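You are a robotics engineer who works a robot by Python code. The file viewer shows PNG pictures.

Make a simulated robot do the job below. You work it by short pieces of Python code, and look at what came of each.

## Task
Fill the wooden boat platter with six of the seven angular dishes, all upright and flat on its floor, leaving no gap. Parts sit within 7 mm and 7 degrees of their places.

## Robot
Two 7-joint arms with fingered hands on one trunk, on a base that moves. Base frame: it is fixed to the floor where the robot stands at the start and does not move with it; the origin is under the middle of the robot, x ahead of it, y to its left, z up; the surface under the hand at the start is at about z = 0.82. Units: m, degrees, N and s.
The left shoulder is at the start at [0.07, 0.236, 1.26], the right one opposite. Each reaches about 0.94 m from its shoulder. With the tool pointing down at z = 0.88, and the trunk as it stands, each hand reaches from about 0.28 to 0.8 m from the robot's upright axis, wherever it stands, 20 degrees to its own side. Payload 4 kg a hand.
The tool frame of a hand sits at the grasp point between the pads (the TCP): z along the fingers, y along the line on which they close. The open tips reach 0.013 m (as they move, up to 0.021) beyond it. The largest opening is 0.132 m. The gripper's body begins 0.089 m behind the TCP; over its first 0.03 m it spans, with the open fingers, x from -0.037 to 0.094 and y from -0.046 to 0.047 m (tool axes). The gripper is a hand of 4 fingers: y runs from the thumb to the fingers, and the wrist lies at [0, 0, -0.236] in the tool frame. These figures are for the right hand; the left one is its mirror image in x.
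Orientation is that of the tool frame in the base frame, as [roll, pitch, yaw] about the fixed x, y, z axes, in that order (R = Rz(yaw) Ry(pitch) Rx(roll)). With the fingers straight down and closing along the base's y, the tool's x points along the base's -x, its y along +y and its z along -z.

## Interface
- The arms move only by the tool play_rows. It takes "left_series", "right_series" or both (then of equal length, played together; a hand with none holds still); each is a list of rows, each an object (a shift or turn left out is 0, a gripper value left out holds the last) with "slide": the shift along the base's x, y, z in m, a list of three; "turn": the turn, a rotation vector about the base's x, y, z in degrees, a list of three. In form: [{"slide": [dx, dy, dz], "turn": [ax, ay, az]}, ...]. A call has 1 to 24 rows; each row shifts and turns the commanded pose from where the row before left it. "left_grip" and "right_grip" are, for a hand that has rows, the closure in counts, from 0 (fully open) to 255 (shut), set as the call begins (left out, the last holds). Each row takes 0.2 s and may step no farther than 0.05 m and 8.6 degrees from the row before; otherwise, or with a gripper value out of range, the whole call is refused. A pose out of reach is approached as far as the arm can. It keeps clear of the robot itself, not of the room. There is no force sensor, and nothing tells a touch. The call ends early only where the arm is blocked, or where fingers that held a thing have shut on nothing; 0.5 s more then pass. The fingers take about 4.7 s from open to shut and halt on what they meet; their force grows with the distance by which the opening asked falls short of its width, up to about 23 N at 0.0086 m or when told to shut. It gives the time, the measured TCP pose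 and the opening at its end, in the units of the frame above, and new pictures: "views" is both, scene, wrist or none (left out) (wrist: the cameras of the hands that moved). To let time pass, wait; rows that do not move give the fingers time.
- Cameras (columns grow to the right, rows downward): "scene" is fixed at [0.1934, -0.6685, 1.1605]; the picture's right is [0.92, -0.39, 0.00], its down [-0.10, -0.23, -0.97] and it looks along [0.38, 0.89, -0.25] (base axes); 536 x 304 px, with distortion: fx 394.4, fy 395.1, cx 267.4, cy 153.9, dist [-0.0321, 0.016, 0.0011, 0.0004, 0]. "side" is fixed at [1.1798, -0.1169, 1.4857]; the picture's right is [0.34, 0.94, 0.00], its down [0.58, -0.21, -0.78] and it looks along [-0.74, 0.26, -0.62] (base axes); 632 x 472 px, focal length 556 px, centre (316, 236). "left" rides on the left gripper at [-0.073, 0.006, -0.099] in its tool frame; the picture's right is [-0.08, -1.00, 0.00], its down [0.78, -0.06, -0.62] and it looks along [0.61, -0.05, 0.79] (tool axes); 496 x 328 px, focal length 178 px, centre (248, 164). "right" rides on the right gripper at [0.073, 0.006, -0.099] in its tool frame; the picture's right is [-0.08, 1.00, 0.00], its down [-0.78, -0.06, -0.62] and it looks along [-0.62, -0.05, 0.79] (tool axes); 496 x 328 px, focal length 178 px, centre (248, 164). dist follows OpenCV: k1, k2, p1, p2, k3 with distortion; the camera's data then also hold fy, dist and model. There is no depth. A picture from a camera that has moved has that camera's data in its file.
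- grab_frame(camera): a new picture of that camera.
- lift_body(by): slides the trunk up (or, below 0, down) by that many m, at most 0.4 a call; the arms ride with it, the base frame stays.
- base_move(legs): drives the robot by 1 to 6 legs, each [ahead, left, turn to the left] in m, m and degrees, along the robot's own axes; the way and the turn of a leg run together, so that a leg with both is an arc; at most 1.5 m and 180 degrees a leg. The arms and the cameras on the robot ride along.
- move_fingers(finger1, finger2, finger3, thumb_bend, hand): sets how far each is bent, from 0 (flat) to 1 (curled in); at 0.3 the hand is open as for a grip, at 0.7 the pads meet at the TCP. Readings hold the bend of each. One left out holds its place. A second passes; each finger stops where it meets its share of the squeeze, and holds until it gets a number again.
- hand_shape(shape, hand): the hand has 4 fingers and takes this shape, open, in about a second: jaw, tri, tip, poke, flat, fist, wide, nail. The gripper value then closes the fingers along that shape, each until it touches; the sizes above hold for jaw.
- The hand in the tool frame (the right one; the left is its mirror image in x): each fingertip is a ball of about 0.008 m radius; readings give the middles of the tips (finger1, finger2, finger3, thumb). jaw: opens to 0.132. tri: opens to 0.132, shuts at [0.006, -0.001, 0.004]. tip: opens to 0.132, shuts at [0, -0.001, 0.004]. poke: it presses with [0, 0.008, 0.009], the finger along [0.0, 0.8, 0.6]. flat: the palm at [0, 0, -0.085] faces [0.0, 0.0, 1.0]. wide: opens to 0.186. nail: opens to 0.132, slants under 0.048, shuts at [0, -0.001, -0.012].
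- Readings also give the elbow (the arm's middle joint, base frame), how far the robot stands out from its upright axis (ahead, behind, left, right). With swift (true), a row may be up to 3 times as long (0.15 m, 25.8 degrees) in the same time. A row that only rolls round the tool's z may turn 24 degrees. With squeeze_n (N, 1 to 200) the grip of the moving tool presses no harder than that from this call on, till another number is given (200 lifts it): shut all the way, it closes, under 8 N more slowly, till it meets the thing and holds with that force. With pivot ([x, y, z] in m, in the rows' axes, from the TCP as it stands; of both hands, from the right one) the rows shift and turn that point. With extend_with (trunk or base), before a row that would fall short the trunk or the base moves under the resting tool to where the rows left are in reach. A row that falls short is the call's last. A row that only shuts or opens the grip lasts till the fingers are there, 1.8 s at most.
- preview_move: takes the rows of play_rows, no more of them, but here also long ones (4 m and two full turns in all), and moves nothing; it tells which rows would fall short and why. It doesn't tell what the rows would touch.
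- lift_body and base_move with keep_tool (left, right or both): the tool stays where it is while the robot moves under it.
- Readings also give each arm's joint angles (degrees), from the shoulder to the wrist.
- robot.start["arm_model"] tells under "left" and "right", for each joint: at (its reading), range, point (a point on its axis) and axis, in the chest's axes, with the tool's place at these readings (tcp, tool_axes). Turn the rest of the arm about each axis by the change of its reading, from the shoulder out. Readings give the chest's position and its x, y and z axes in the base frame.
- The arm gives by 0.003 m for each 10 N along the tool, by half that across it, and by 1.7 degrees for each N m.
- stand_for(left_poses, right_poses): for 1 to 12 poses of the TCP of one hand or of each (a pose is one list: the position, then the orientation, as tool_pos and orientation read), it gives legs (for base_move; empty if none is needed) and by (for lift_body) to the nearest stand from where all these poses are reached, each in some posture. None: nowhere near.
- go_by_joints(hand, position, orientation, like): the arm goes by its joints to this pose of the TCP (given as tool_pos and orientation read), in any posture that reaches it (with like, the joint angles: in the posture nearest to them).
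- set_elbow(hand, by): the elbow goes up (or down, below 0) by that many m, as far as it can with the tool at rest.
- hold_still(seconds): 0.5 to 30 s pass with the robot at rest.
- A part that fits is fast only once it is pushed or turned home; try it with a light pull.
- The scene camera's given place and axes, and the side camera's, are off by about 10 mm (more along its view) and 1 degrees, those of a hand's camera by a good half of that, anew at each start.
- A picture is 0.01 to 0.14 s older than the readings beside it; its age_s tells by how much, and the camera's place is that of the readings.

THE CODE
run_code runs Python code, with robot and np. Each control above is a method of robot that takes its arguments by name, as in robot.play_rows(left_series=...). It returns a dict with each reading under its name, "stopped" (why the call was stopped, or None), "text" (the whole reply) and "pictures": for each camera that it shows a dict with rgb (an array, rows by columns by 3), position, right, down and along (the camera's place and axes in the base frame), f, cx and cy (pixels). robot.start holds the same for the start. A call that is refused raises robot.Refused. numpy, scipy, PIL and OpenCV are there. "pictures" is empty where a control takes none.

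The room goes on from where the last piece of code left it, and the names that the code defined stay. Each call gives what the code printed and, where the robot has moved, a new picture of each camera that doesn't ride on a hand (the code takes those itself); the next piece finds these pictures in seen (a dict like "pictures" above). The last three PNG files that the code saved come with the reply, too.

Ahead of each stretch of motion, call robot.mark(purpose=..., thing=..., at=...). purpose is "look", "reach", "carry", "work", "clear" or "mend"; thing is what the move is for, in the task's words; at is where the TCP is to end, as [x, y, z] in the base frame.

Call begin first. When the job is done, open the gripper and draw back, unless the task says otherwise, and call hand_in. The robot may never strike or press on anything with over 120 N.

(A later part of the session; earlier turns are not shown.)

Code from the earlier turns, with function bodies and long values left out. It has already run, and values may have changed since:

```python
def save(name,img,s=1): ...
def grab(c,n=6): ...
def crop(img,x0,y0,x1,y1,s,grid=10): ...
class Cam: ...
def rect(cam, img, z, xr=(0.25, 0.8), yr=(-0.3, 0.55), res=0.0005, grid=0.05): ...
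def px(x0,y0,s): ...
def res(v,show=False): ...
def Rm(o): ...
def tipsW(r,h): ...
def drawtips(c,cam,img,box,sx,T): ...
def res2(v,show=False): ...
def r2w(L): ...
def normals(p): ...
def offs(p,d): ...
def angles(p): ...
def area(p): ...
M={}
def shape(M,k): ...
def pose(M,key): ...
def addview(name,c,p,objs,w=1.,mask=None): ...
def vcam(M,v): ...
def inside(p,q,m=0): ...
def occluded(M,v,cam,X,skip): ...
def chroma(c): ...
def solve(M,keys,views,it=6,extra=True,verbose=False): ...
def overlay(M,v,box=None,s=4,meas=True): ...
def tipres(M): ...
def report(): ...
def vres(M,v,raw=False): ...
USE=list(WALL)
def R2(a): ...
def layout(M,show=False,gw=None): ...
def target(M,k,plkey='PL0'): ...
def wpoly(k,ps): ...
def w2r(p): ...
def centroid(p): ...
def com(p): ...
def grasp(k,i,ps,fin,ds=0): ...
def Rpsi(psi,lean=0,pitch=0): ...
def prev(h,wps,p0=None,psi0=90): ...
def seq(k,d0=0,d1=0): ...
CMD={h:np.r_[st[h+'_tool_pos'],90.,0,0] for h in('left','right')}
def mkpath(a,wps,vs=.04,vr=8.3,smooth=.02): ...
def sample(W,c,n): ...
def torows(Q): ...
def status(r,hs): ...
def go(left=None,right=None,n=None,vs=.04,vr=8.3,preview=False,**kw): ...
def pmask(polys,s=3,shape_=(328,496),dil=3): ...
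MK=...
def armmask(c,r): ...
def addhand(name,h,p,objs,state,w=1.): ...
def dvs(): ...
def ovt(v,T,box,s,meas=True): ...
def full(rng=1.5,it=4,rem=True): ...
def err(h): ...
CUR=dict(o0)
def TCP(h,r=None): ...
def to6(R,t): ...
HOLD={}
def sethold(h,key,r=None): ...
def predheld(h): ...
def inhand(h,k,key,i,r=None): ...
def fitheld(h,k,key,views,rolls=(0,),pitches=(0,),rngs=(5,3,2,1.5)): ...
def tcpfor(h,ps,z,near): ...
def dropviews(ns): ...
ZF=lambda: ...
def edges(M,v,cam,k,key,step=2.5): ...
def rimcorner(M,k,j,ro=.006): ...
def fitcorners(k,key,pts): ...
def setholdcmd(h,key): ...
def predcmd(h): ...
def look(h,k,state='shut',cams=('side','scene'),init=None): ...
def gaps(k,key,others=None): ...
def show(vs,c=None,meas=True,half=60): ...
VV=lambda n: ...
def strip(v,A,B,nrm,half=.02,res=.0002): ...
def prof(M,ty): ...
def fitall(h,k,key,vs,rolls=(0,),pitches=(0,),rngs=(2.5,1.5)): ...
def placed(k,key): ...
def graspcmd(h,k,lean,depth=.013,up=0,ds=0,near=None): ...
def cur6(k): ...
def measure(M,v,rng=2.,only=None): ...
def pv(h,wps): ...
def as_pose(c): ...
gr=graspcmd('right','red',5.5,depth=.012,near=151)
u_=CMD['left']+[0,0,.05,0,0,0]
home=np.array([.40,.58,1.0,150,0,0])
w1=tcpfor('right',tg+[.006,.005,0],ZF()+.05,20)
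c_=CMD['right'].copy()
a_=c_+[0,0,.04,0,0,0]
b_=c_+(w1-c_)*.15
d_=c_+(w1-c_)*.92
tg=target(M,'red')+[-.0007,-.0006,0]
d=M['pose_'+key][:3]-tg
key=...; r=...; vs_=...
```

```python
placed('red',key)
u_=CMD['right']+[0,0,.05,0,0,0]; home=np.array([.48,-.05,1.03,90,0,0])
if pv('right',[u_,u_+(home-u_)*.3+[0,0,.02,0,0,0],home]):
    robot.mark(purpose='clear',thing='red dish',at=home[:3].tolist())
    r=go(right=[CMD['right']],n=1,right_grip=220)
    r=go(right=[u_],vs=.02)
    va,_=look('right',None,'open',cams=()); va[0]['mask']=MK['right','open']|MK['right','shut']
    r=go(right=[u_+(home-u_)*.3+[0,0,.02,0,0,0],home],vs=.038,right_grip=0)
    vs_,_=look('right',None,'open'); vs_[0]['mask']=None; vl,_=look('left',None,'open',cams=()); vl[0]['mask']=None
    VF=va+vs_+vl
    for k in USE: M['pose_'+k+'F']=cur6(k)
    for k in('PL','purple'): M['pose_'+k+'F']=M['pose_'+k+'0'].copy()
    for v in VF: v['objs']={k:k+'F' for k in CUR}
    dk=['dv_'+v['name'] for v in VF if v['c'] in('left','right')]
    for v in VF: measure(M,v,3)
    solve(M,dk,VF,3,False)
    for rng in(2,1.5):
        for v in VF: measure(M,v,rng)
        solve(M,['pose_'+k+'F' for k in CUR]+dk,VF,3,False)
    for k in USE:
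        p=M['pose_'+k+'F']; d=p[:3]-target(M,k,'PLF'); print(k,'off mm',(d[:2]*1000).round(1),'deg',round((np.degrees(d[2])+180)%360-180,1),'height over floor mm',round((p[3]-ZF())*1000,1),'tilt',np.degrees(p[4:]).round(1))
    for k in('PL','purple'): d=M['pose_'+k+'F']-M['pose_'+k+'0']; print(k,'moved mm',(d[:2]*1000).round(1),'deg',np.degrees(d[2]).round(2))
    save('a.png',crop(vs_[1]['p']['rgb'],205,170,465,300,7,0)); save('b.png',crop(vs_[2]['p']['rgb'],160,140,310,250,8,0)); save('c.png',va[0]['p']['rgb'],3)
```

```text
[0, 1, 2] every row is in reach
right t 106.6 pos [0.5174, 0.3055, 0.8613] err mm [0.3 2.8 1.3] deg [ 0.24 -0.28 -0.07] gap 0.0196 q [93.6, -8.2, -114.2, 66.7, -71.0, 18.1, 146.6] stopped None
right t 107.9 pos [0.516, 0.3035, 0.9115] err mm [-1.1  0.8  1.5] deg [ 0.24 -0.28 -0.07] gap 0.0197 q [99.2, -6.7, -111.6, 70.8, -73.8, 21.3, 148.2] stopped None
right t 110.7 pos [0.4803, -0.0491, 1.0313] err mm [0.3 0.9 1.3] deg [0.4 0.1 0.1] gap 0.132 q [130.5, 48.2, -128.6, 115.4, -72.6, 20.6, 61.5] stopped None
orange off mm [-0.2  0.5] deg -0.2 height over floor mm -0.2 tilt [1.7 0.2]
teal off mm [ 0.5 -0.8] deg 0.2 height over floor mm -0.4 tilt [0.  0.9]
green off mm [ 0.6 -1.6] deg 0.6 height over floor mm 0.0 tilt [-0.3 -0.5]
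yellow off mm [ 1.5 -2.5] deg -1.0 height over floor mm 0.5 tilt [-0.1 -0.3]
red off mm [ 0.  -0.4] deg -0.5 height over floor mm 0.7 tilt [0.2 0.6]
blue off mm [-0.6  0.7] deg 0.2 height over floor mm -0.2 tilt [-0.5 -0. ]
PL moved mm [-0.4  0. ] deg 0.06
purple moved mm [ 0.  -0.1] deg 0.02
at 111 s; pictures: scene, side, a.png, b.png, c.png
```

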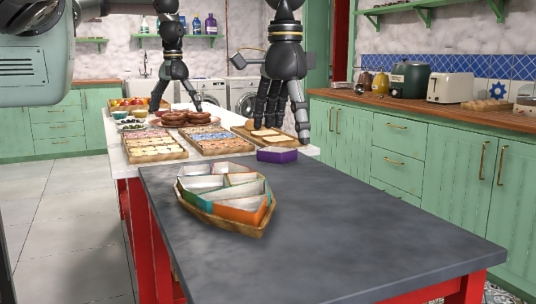

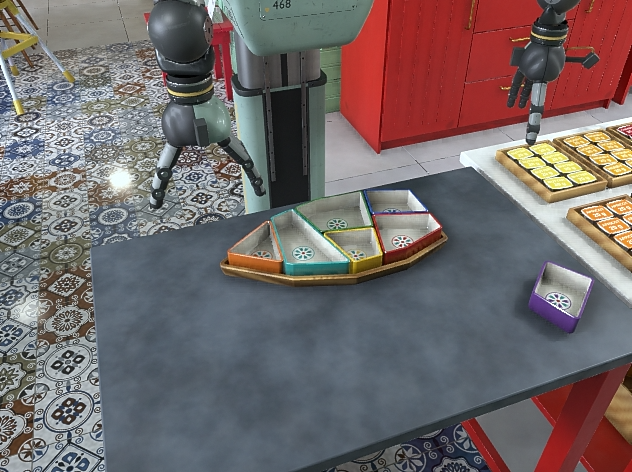

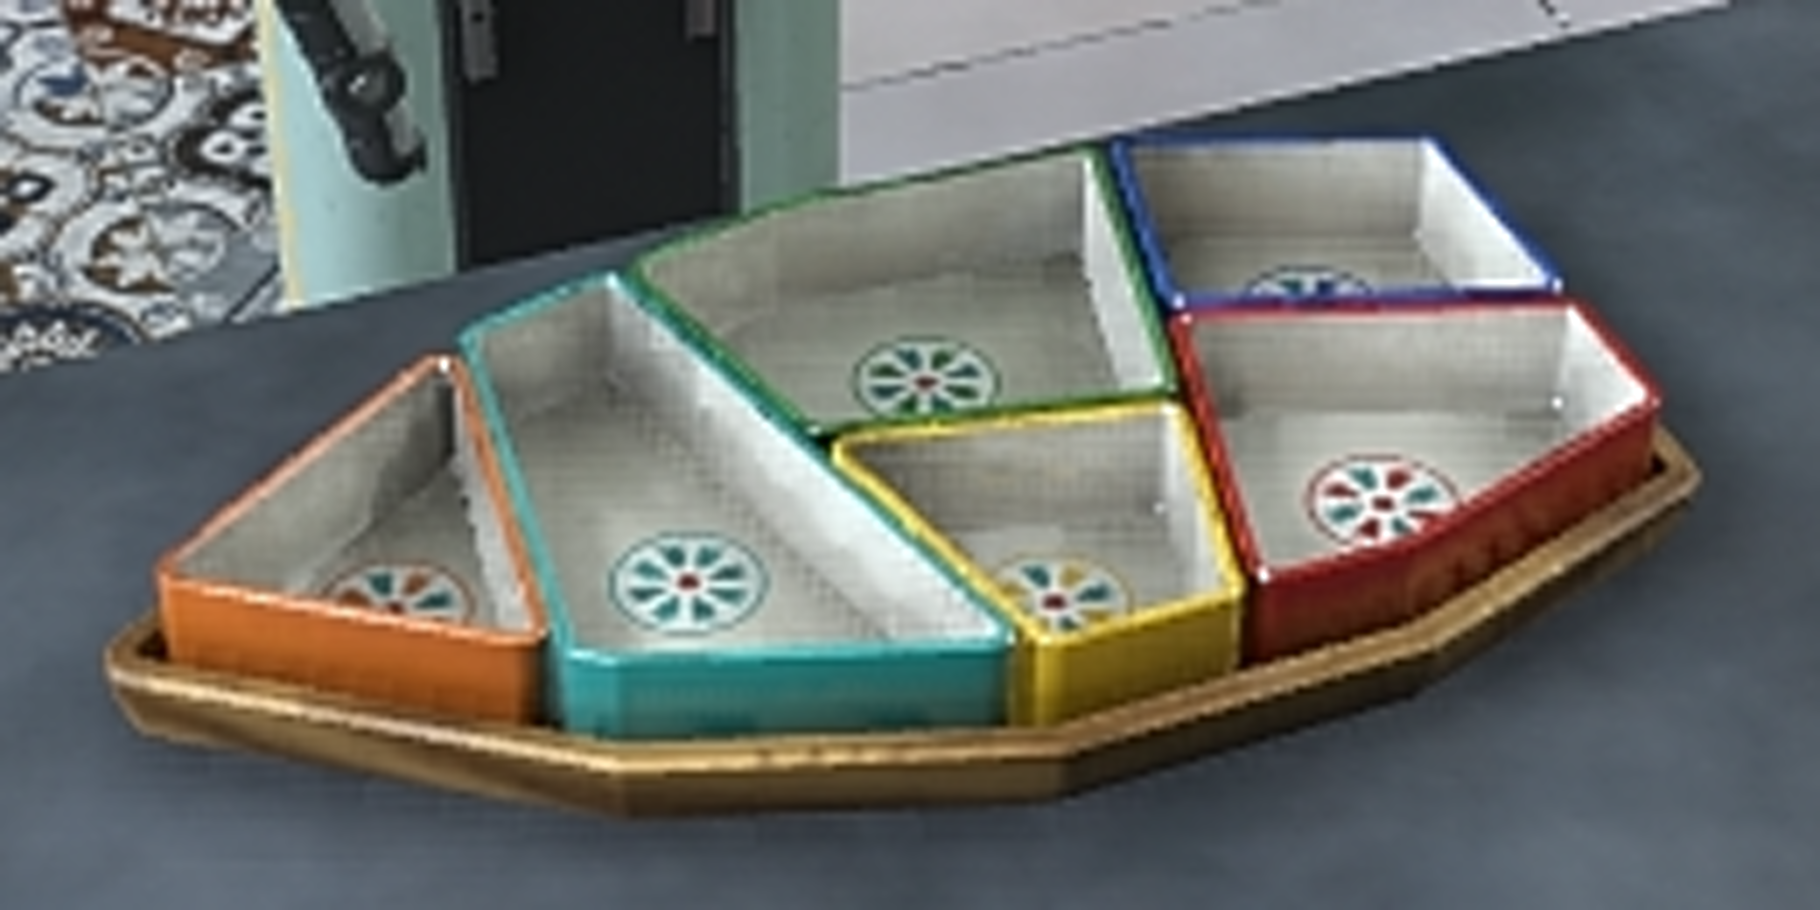

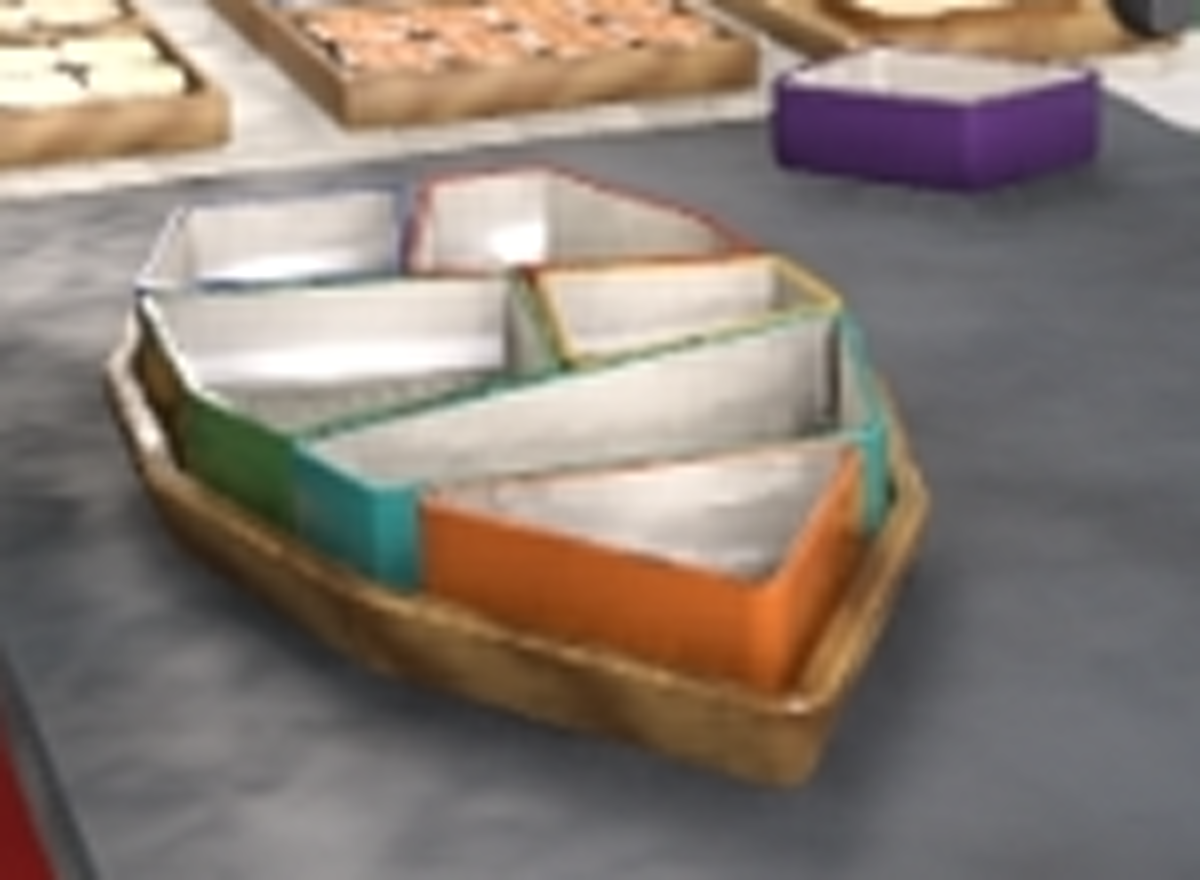

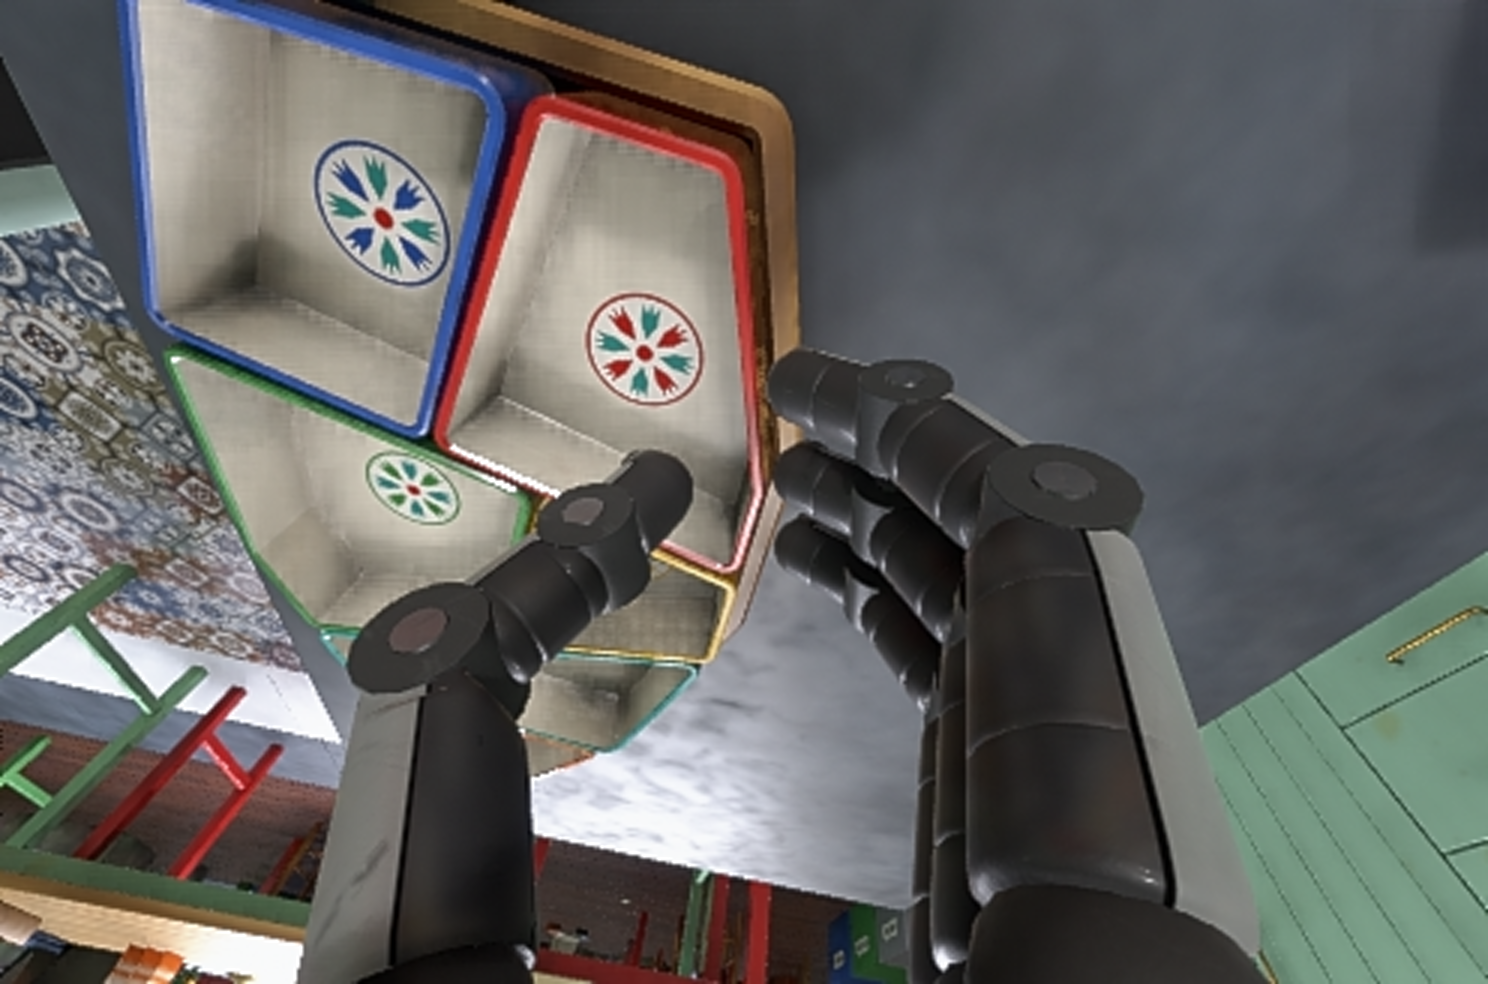

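Request:
hand_in()

```text
Handed in.
```

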